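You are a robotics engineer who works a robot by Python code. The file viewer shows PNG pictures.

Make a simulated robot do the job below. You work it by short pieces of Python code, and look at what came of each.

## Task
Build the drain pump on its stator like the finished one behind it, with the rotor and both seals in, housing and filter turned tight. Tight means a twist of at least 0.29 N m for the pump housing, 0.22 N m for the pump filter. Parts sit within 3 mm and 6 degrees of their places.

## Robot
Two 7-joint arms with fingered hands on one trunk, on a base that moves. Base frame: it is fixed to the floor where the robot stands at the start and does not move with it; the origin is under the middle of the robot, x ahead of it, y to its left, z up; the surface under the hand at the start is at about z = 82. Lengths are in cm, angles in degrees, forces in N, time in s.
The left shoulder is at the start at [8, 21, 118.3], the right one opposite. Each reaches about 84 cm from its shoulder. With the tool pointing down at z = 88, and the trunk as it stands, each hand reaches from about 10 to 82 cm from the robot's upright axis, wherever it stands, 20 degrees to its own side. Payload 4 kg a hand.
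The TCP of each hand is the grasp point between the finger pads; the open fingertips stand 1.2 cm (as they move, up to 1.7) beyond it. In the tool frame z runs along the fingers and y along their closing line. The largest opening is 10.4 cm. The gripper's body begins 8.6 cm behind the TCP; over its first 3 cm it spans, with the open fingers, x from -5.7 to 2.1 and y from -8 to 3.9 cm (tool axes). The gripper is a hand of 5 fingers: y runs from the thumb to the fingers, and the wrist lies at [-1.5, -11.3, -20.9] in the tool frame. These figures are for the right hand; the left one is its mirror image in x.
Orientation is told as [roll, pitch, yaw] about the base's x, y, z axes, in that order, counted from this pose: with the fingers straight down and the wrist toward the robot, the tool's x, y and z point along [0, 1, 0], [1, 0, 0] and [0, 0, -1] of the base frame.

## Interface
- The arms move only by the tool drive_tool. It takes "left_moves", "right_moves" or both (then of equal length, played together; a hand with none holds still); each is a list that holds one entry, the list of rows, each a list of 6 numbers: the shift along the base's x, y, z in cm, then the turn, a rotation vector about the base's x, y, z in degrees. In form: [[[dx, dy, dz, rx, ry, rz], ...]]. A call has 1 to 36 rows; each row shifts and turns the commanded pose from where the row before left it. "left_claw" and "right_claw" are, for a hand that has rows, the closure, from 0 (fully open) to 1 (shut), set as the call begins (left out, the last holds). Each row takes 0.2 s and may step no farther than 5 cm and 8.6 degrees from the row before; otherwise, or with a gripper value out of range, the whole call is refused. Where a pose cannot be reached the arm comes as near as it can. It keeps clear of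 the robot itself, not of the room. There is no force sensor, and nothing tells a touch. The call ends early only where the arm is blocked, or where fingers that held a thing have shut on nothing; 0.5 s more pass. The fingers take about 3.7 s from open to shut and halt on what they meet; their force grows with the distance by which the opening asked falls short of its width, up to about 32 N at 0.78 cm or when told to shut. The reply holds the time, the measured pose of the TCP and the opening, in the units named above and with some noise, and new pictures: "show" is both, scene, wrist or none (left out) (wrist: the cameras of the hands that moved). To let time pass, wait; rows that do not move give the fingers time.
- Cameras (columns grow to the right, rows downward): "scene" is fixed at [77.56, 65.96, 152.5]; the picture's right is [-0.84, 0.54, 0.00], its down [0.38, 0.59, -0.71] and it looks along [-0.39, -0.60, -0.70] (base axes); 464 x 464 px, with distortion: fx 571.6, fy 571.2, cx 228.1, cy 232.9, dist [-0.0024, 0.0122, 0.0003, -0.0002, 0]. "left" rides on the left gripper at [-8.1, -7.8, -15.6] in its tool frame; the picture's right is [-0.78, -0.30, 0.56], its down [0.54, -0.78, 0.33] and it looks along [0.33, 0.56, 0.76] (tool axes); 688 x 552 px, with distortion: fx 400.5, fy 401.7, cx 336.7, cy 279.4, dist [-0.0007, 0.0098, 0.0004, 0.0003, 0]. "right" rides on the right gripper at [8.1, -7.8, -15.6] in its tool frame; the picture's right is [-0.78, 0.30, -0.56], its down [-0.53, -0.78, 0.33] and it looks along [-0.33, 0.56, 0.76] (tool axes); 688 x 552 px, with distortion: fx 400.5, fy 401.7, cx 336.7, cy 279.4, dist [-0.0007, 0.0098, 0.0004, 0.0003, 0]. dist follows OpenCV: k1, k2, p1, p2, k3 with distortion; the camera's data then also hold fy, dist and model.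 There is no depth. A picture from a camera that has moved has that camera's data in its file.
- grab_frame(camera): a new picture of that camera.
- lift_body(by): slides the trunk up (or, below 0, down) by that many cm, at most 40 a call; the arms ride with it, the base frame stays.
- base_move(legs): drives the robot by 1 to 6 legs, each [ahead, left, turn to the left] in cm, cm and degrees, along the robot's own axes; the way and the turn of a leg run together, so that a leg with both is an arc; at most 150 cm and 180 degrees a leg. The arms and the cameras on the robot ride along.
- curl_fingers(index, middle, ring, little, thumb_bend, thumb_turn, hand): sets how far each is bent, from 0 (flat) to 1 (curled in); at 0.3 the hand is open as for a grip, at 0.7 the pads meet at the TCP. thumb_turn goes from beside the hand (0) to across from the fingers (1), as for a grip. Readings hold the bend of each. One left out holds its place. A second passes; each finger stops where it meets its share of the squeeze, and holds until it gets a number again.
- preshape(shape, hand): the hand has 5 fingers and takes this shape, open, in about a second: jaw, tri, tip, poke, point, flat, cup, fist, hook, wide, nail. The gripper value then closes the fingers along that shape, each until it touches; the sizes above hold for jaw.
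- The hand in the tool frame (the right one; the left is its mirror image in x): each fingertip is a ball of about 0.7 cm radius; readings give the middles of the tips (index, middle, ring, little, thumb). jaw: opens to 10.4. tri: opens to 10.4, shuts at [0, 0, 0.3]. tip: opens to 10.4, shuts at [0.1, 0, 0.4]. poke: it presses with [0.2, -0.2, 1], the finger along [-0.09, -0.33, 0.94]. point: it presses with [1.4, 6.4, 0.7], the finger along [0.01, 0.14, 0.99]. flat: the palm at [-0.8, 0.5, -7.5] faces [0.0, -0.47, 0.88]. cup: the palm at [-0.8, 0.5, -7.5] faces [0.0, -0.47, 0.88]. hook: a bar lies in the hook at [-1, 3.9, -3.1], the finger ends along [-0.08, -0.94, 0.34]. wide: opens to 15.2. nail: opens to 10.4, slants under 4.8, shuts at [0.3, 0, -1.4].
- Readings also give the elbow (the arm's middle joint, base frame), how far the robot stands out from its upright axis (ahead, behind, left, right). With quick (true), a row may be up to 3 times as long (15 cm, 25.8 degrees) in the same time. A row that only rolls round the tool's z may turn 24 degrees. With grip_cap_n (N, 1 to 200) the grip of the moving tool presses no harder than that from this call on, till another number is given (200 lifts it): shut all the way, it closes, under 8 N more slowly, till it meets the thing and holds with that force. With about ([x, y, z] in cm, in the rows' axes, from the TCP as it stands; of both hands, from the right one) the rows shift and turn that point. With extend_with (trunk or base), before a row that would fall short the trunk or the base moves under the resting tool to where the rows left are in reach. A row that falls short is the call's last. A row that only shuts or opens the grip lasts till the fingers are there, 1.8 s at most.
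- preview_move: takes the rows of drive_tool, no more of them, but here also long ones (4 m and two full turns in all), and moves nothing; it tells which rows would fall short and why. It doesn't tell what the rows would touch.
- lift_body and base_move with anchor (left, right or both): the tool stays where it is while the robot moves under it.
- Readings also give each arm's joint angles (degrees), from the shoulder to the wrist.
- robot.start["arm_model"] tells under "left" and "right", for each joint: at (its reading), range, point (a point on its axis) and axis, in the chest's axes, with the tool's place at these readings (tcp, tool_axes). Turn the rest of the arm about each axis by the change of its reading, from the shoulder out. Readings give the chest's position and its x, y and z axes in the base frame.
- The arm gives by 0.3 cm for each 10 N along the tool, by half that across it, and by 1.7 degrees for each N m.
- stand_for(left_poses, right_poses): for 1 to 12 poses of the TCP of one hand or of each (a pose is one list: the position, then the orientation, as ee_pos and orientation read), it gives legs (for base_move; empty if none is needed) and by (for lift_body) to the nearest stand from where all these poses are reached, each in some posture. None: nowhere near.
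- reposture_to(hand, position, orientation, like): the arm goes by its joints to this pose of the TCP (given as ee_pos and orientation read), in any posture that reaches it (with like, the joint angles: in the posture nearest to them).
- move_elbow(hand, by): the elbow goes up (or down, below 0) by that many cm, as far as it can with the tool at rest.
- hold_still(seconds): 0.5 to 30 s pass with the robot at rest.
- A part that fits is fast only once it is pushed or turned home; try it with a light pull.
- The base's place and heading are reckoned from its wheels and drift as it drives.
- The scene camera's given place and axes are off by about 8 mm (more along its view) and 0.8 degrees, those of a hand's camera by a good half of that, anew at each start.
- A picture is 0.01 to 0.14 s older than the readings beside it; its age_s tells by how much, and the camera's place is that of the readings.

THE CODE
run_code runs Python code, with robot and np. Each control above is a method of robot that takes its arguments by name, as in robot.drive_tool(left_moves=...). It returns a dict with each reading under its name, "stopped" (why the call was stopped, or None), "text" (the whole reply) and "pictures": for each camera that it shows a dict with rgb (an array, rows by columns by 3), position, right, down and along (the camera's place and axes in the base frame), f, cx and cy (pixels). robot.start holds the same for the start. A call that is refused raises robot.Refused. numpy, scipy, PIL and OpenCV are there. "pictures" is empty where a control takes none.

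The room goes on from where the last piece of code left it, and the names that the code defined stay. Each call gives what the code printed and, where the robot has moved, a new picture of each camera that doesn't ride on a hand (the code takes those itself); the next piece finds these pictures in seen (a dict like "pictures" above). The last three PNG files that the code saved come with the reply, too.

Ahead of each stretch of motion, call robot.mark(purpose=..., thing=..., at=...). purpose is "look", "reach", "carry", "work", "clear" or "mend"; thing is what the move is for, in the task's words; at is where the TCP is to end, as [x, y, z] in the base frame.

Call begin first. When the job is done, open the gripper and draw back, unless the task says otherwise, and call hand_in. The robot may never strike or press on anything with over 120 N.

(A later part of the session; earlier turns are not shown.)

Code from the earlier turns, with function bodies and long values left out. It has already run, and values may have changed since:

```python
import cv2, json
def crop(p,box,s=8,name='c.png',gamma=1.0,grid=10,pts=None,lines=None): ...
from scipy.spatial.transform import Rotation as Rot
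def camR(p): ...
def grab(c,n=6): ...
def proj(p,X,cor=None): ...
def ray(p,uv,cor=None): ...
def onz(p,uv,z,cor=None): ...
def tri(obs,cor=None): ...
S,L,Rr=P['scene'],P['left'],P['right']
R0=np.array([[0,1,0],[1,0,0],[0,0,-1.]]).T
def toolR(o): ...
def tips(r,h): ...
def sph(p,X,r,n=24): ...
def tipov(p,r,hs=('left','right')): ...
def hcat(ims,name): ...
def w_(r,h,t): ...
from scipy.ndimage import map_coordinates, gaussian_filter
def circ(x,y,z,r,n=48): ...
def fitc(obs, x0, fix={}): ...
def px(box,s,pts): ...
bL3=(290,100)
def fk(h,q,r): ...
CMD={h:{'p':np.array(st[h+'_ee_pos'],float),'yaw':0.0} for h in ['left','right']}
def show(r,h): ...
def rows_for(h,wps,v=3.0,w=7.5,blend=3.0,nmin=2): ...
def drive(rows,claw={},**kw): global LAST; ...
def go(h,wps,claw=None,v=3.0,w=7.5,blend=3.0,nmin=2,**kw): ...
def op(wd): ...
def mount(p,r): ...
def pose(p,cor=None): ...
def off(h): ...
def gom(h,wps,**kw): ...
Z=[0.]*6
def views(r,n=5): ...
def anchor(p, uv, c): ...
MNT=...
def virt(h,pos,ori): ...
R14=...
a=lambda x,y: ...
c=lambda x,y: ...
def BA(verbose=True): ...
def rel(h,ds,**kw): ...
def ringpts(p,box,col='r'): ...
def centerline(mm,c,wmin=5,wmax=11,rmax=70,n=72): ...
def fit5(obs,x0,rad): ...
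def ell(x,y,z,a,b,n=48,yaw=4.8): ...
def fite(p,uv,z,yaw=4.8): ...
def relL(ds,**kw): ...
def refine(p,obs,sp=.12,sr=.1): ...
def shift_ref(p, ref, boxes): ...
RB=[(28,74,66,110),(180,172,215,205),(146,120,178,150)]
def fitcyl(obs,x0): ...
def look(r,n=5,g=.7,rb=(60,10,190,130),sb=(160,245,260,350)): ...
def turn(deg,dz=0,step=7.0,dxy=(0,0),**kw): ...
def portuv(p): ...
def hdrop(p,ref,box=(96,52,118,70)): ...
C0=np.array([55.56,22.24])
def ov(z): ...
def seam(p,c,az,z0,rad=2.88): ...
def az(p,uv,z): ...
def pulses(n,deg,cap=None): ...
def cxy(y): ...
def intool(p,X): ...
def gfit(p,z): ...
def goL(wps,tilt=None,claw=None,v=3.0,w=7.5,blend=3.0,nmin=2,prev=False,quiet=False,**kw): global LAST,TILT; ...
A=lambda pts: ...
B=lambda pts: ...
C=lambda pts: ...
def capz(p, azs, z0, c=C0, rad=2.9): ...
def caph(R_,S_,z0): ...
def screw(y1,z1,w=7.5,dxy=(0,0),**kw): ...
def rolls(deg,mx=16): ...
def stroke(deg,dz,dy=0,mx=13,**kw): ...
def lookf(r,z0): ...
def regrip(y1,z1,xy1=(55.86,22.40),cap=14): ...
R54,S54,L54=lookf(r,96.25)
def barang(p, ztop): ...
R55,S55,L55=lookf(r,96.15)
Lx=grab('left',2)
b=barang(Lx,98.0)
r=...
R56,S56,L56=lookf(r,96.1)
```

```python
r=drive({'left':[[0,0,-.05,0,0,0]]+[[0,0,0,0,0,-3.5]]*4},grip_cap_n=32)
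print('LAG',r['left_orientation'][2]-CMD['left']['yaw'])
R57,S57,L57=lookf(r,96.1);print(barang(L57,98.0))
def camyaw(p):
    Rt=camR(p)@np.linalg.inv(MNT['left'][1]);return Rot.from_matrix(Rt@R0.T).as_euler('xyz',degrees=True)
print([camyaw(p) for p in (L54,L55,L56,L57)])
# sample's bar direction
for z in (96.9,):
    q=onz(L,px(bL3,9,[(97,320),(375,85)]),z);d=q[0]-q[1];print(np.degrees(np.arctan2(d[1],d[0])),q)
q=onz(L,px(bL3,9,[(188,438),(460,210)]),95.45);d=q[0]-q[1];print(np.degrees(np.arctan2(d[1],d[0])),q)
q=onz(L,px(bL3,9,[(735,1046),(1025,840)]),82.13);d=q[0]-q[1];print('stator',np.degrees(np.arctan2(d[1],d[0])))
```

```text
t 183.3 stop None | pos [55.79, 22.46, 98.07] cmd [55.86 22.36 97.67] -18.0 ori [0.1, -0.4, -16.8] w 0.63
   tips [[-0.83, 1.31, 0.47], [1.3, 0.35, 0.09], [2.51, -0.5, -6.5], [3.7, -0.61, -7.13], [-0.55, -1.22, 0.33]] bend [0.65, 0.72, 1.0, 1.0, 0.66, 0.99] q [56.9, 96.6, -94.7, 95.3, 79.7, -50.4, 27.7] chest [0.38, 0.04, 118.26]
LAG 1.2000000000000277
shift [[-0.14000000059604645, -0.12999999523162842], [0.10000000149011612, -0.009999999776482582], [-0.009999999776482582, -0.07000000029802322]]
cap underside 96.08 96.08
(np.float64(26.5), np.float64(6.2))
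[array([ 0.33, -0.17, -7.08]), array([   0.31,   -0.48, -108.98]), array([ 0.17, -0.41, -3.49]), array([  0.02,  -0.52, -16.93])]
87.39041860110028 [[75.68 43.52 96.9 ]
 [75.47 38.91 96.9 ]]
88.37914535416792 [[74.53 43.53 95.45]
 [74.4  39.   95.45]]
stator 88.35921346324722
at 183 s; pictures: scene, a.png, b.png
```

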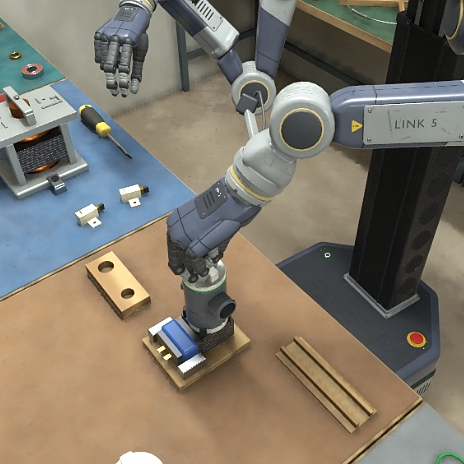

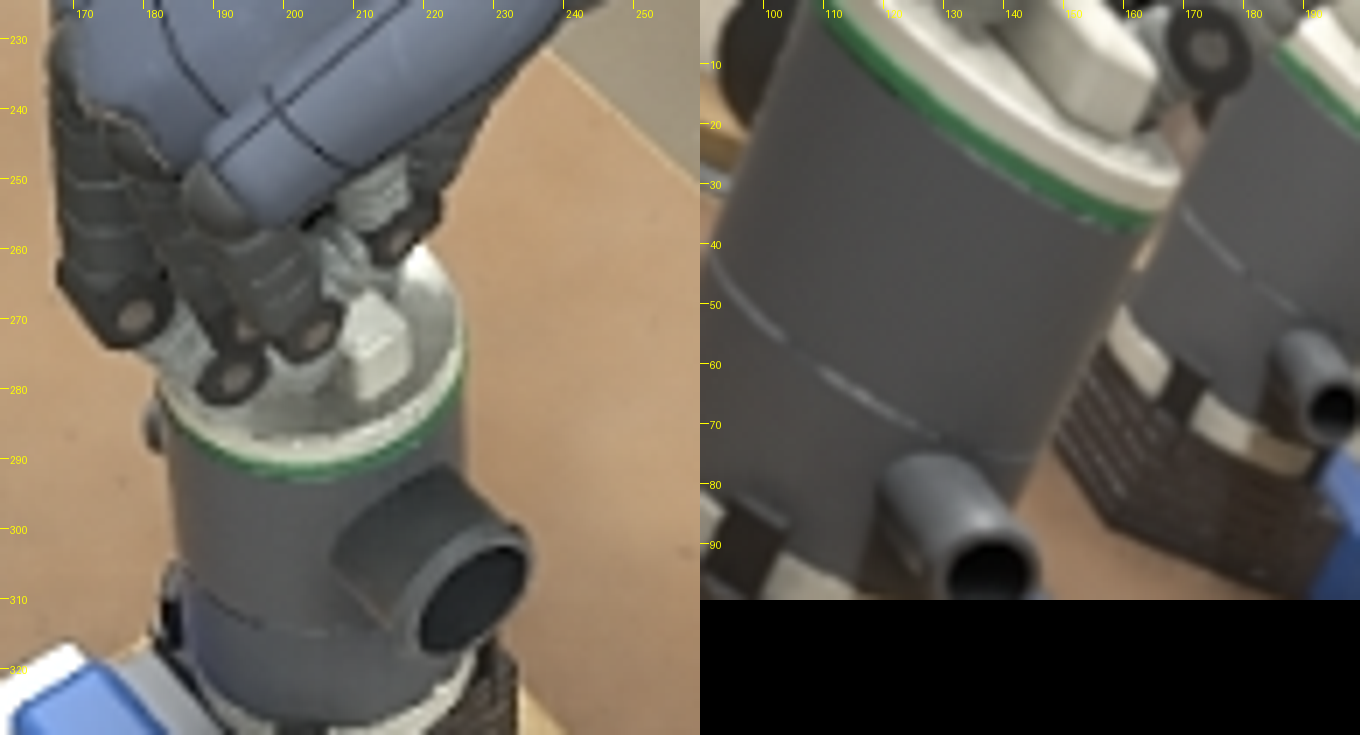

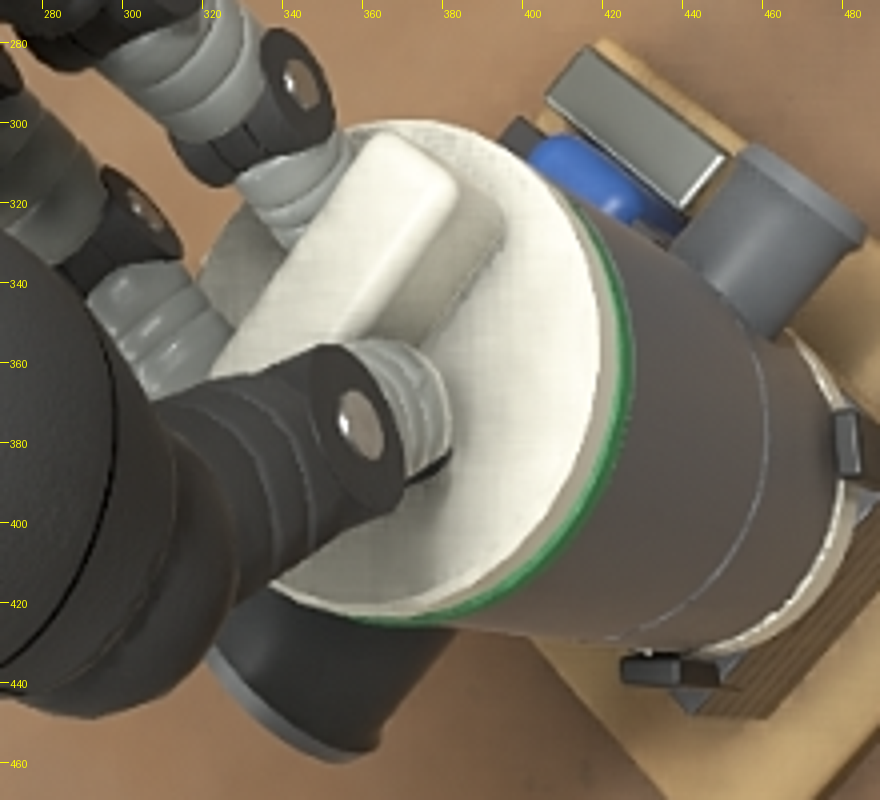

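```python
def edge_dir(p,a,b,z):
    g=gaussian_filter(p['rgb'].mean(2),.7);a=np.array(a);b=np.array(b);t=(b-a)/np.linalg.norm(b-a);n=np.array([-t[1],t[0]]);pts=[]
    for s in np.linspace(.08,.92,25):
        d=np.arange(-4,4,.1);u=a+(b-a)*s+np.outer(d,n);v=map_coordinates(g,[u[:,1],u[:,0]],order=3);pts.append(u[np.argmax(np.abs(np.gradient(v)))])
    Q=onz(p,pts,z)[:,:2].astype(np.float32);l=cv2.fitLine(Q,cv2.DIST_HUBER,.01,.001,.001).ravel();return round(float(np.degrees(np.arctan2(l[1],l[0]))%180),1)
A=lambda pts:px((270,270),4,pts)
print('now',edge_dir(L57,*A([(215,372),(372,138)]),98.0),edge_dir(L57,*A([(437,328),(503,243)]),96.5))
print('before',edge_dir(L56,*A([(165,392),(378,155)]),98.0))
print('block',edge_dir(L57,*A([(548,100),(683,205)]),85.14))
hcat([crop(p,(135,0,175,30),16,None) for p in (R56,R57)],'a.png')
```

```text
now 98.8 100.3
before 103.2
block 3.9
at 183 s; pictures: a.png
```

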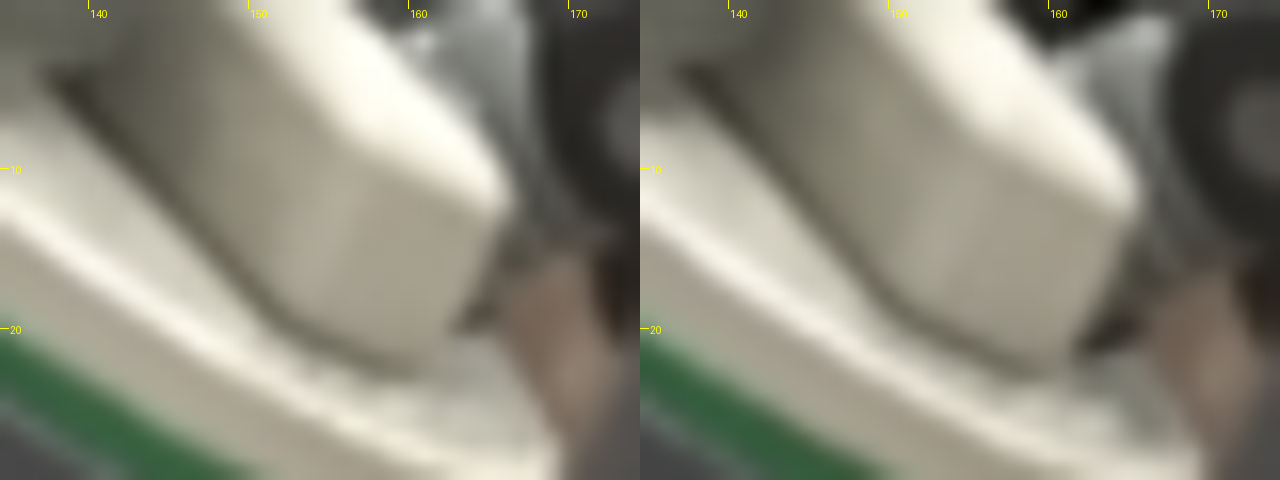

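```python
robot.mark(purpose='clear',thing='pump filter',at=[47,34,106])
r=drive({'left':[Z]},{'left':op(3.2)})
wp=[[55.86,22.36,103.5,-16],[47.5,33,106,-12]]
if goL(wp,v=2.5,blend=3,prev=True):
    r=goL(wp,v=2.5,blend=3,claw=op(7.5))
R58,S58,L58=views(r,6);shift_ref(R58,R14,RB);caph(R58,S58,96.1);print('seam',seam(R58,C0,np.arange(215,250,2),91.0))
crop(L58,(0,0,688,552),2,'a.png',grid=50)
hcat([crop(S,(0,120,464,464),2,None,grid=0),crop(S58,(0,120,464,464),2,None,grid=0)],'b.png')
hcat([crop(S58,(135,240,260,395),6,None),crop(R58,(30,0,230,165),5,None)],'c.png')
```

```text
t 184.8 stop None | pos [55.57, 22.28, 97.88] cmd [55.86 22.36 97.67] -18.0 ori [-0.1, -0.2, -18.0] w 3.55
   tips [[-0.93, 2.62, 0.32], [0.84, 1.96, 0.27], [2.52, -0.73, -5.68], [3.65, -0.86, -6.31], [0.17, -2.53, 0.22]] bend [0.55, 0.61, 0.96, 0.97, 0.55, 1.0] q [57.0, 96.3, -94.7, 95.3, 80.3, -50.2, 26.1] chest [0.32, 0.03, 118.26]
10 every row is in reach
left fingertips at the last pose, as now bent (base frame): [[49.5, 31.5, 105.6], [49.3, 33.4, 105.7], [47.0, 35.5, 111.6], [47.2, 36.6, 112.3], [44.8, 33.6, 105.8]]
t 187.2 stop None | pos [47.14, 33.03, 105.98] cmd [ 47.5  33.  106. ] -12.0 ori [-0.3, -0.1, -12.4] w 7.37
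   tips [[-0.9, 4.36, 0.4], [0.84, 4.37, 0.36], [2.49, -0.67, -5.5], [3.73, -0.83, -6.2], [0.01, -4.65, 0.3]] bend [0.42, 0.41, 0.95, 0.96, 0.42, 0.99] q [82.6, 98.8, -77.8, 104.7, 94.0, -62.9, 12.9] chest [0.18, 0.05, 118.21]
shift [[0.019999999552965164, -0.10999999940395355], [0.2199999988079071, 0.019999999552965164], [0.07000000029802322, -0.05000000074505806]]
cap underside 96.08 96.08
seam 91.04
at 187 s; pictures: scene, a.png, b.png, c.png
```

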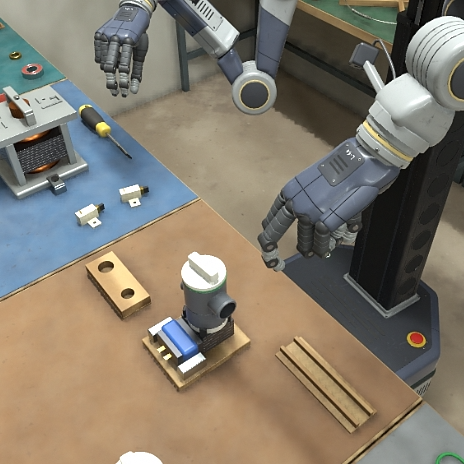

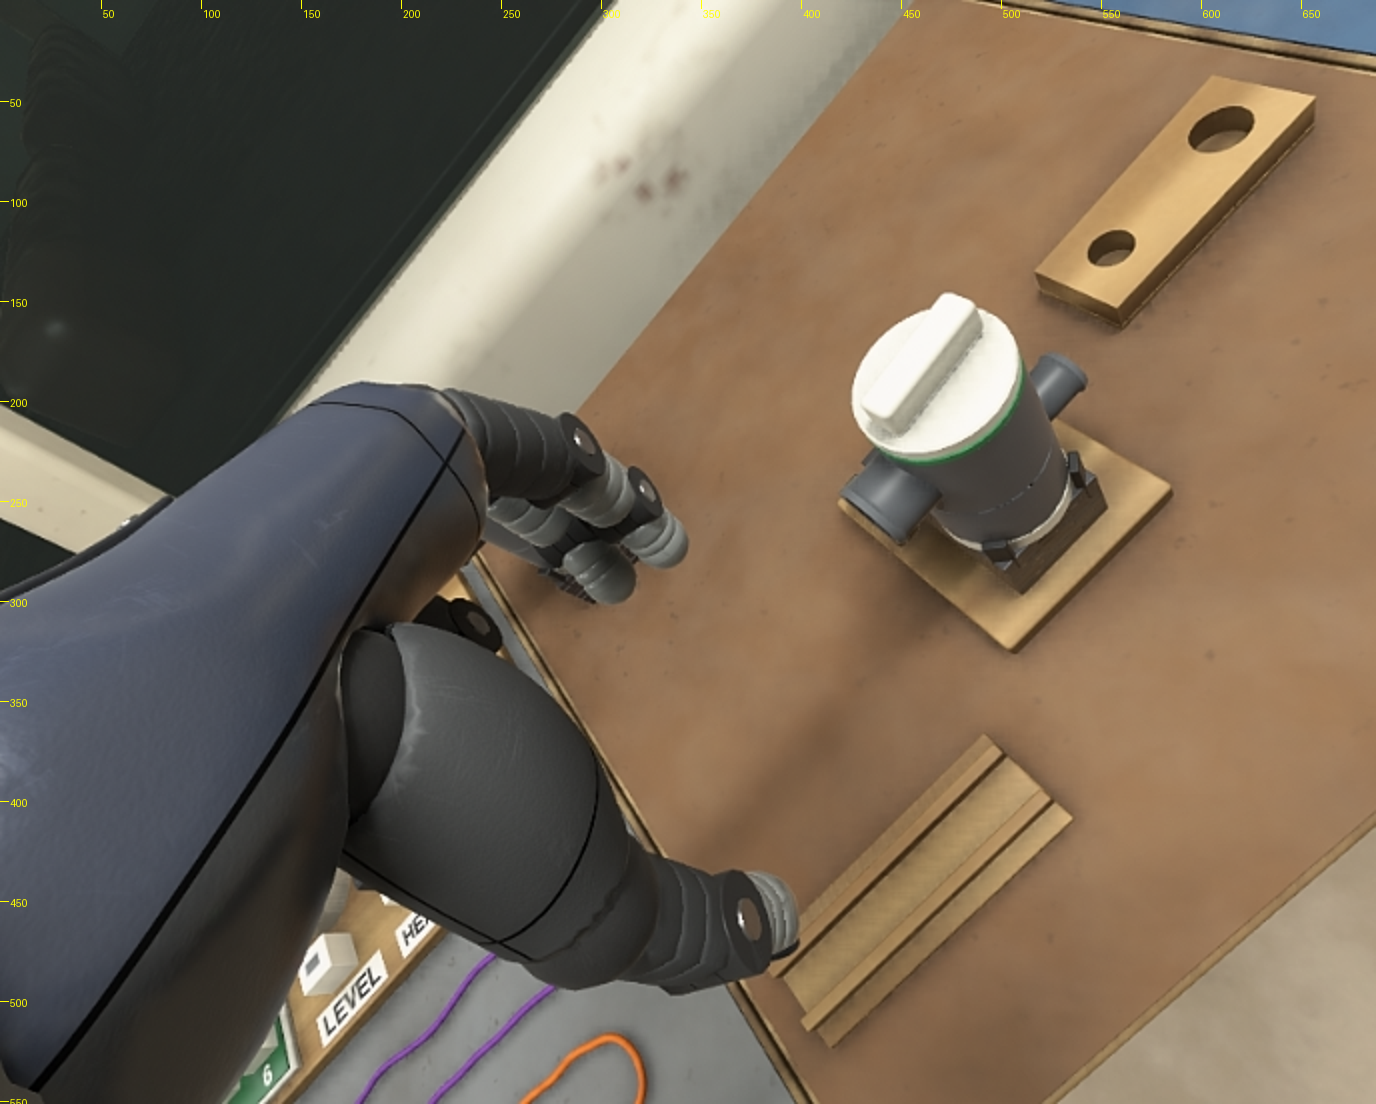

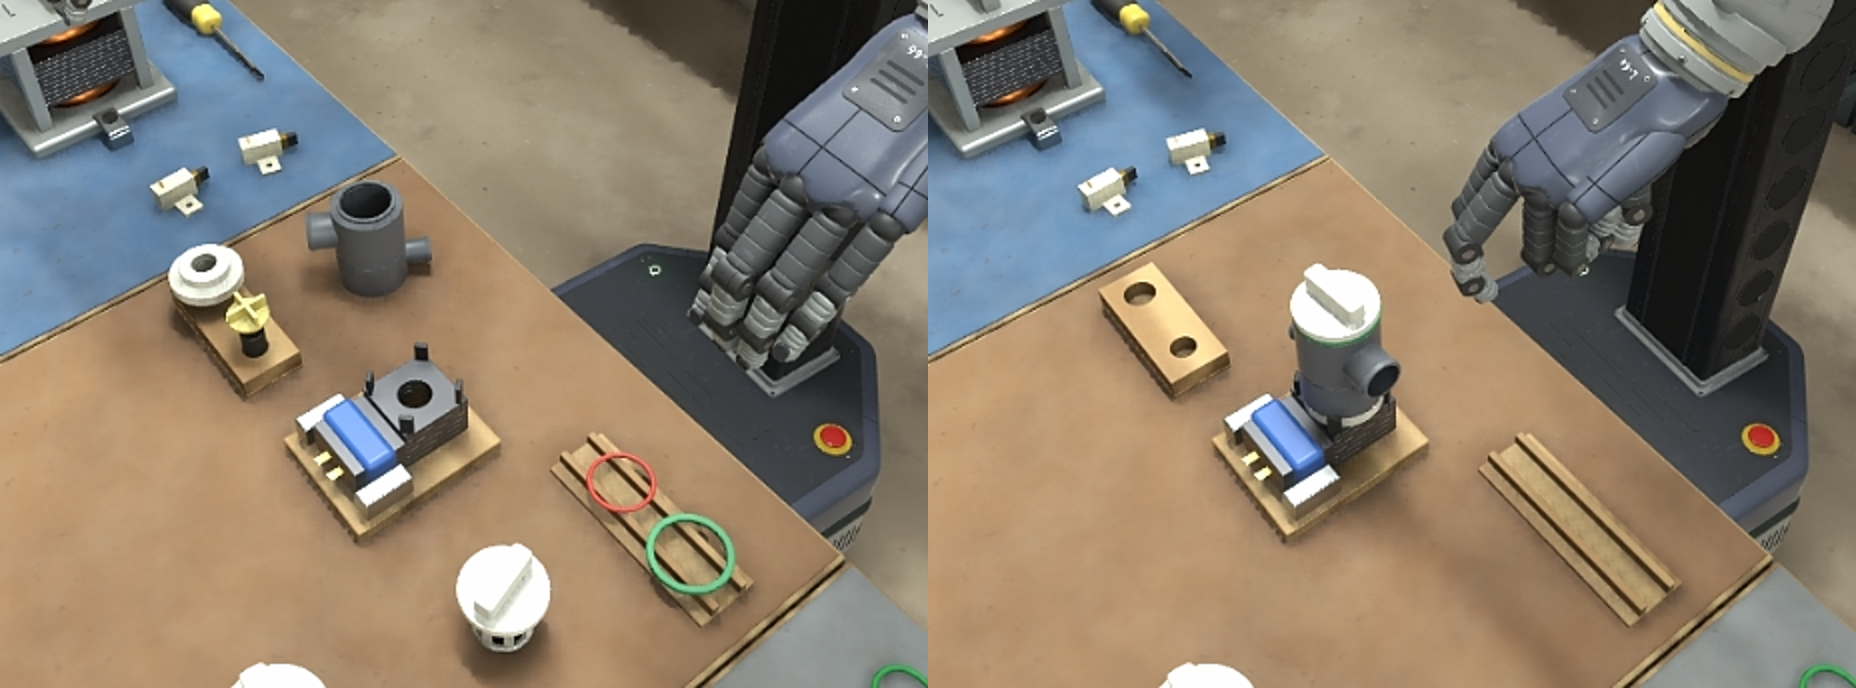

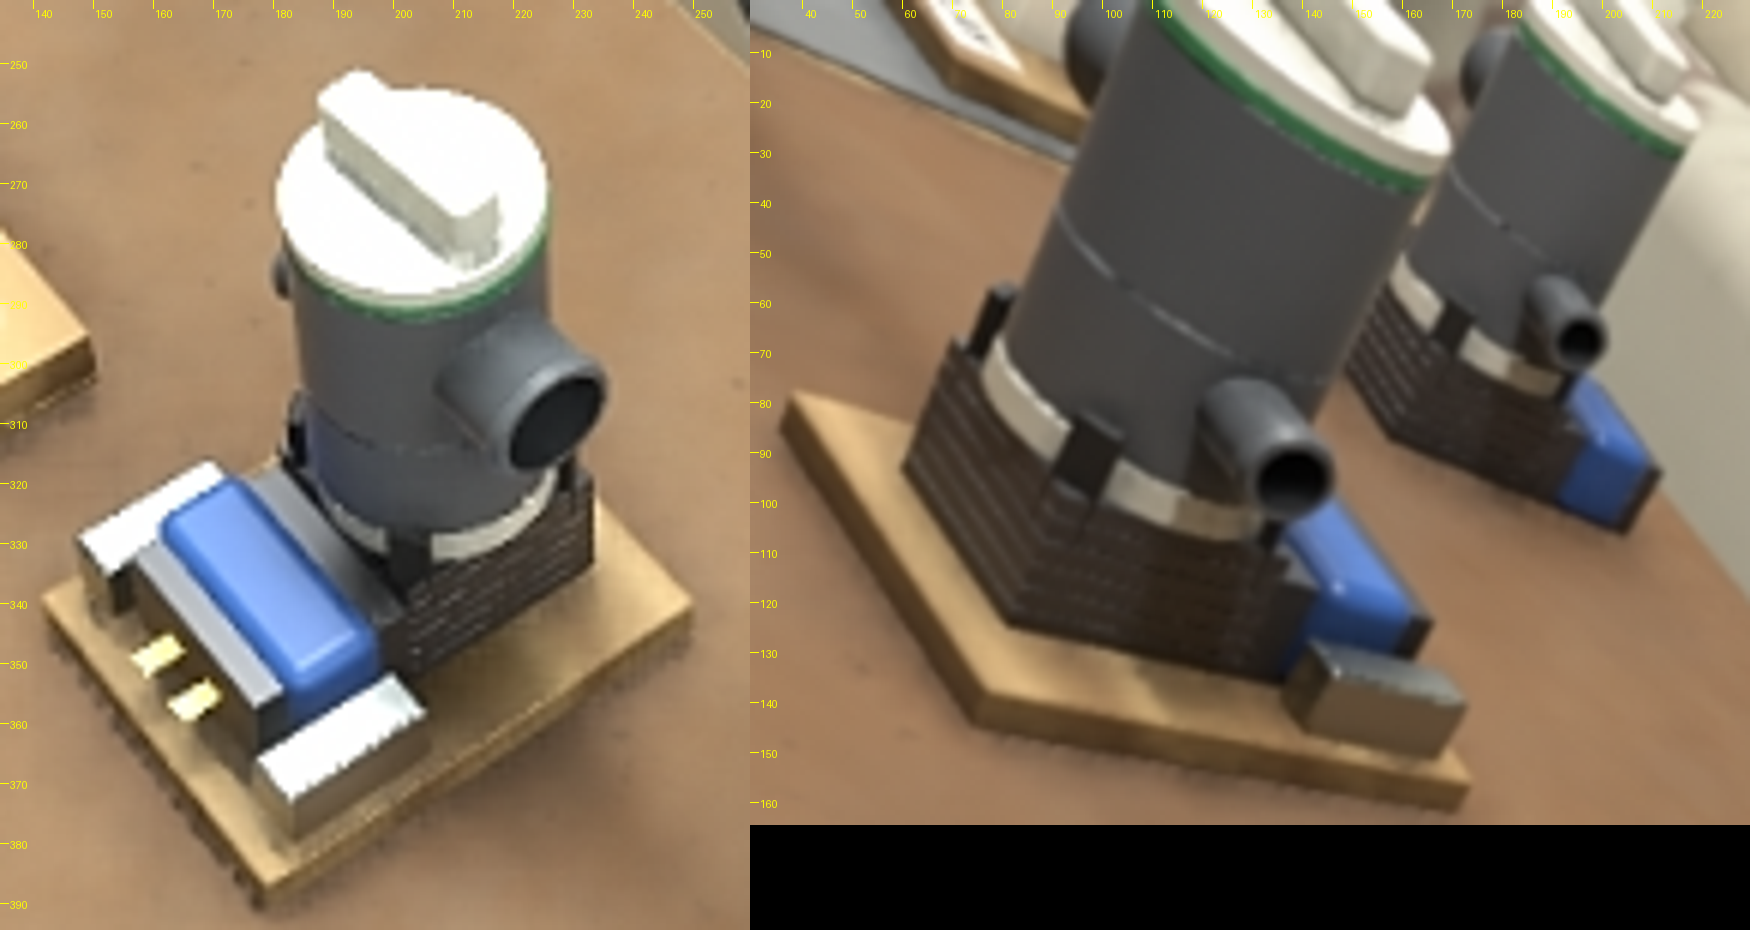

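```python
B=lambda pts:px((135,240),6,pts)
print('bar',edge_dir(S58,*B([(330,158),(452,260)]),96.5),edge_dir(S58,*B([(325,107),(450,213)]),98.0))
print('board',edge_dir(S58,*B([(50,612),(255,875)]),83.1),edge_dir(L58,(510,322),(583,247),83.1))
print('inlet',az(S58,B([(556,422)]),93.35))
crop(L58,(410,135,560,305),7,'a.png',gamma=2)
print('bar L',edge_dir(L58,(449,214),(490,166),96.5))
```

```text
bar 99.5 99.6
board 94.3 94.4
inlet (np.float64(95.1), np.float64(4.93))
bar L 99.6
at 187 s; pictures: a.png
```

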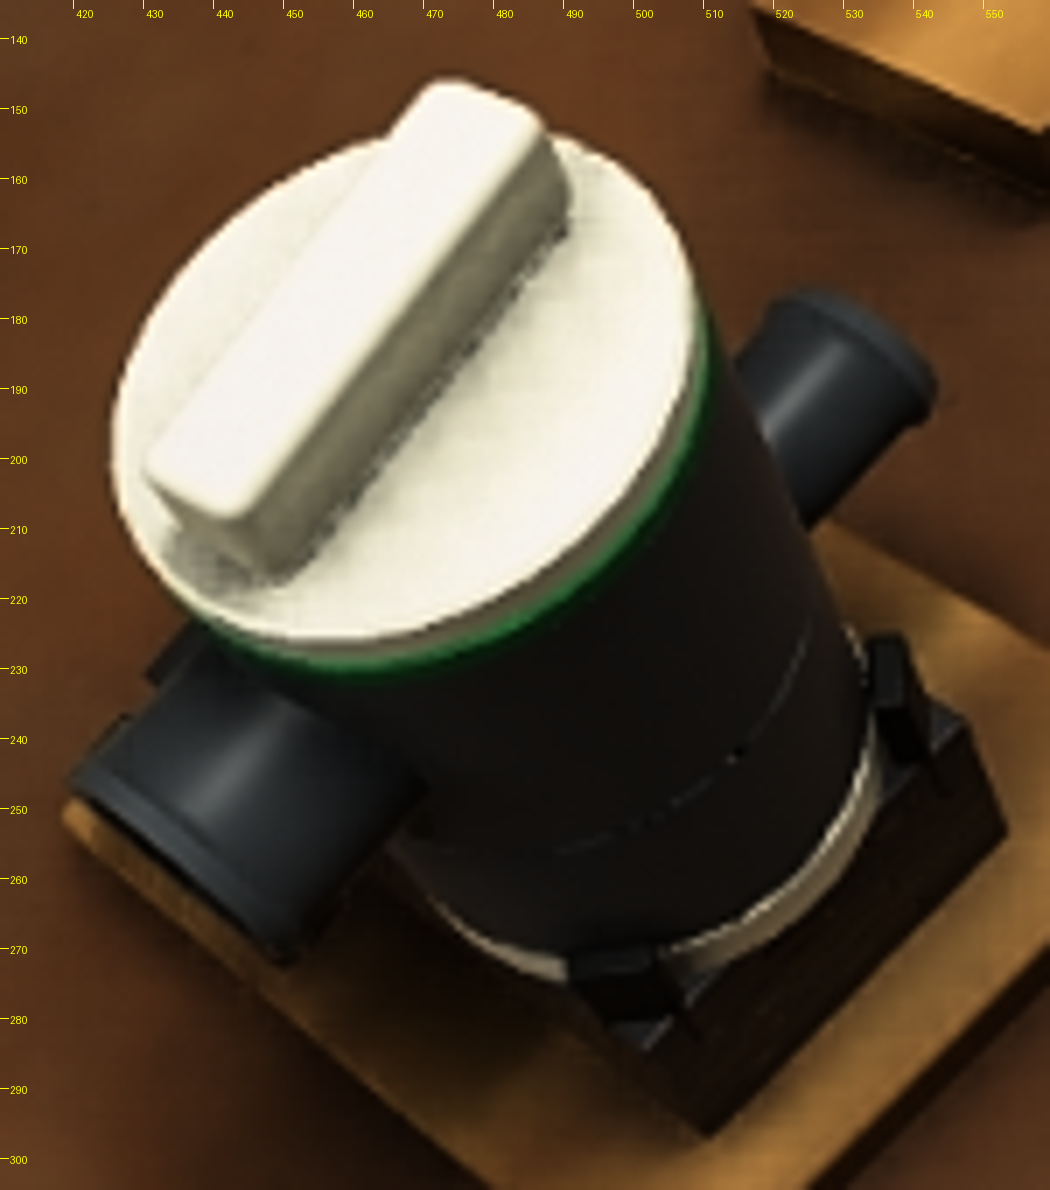

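Request:
hand_in()

```text
Handed in.
```

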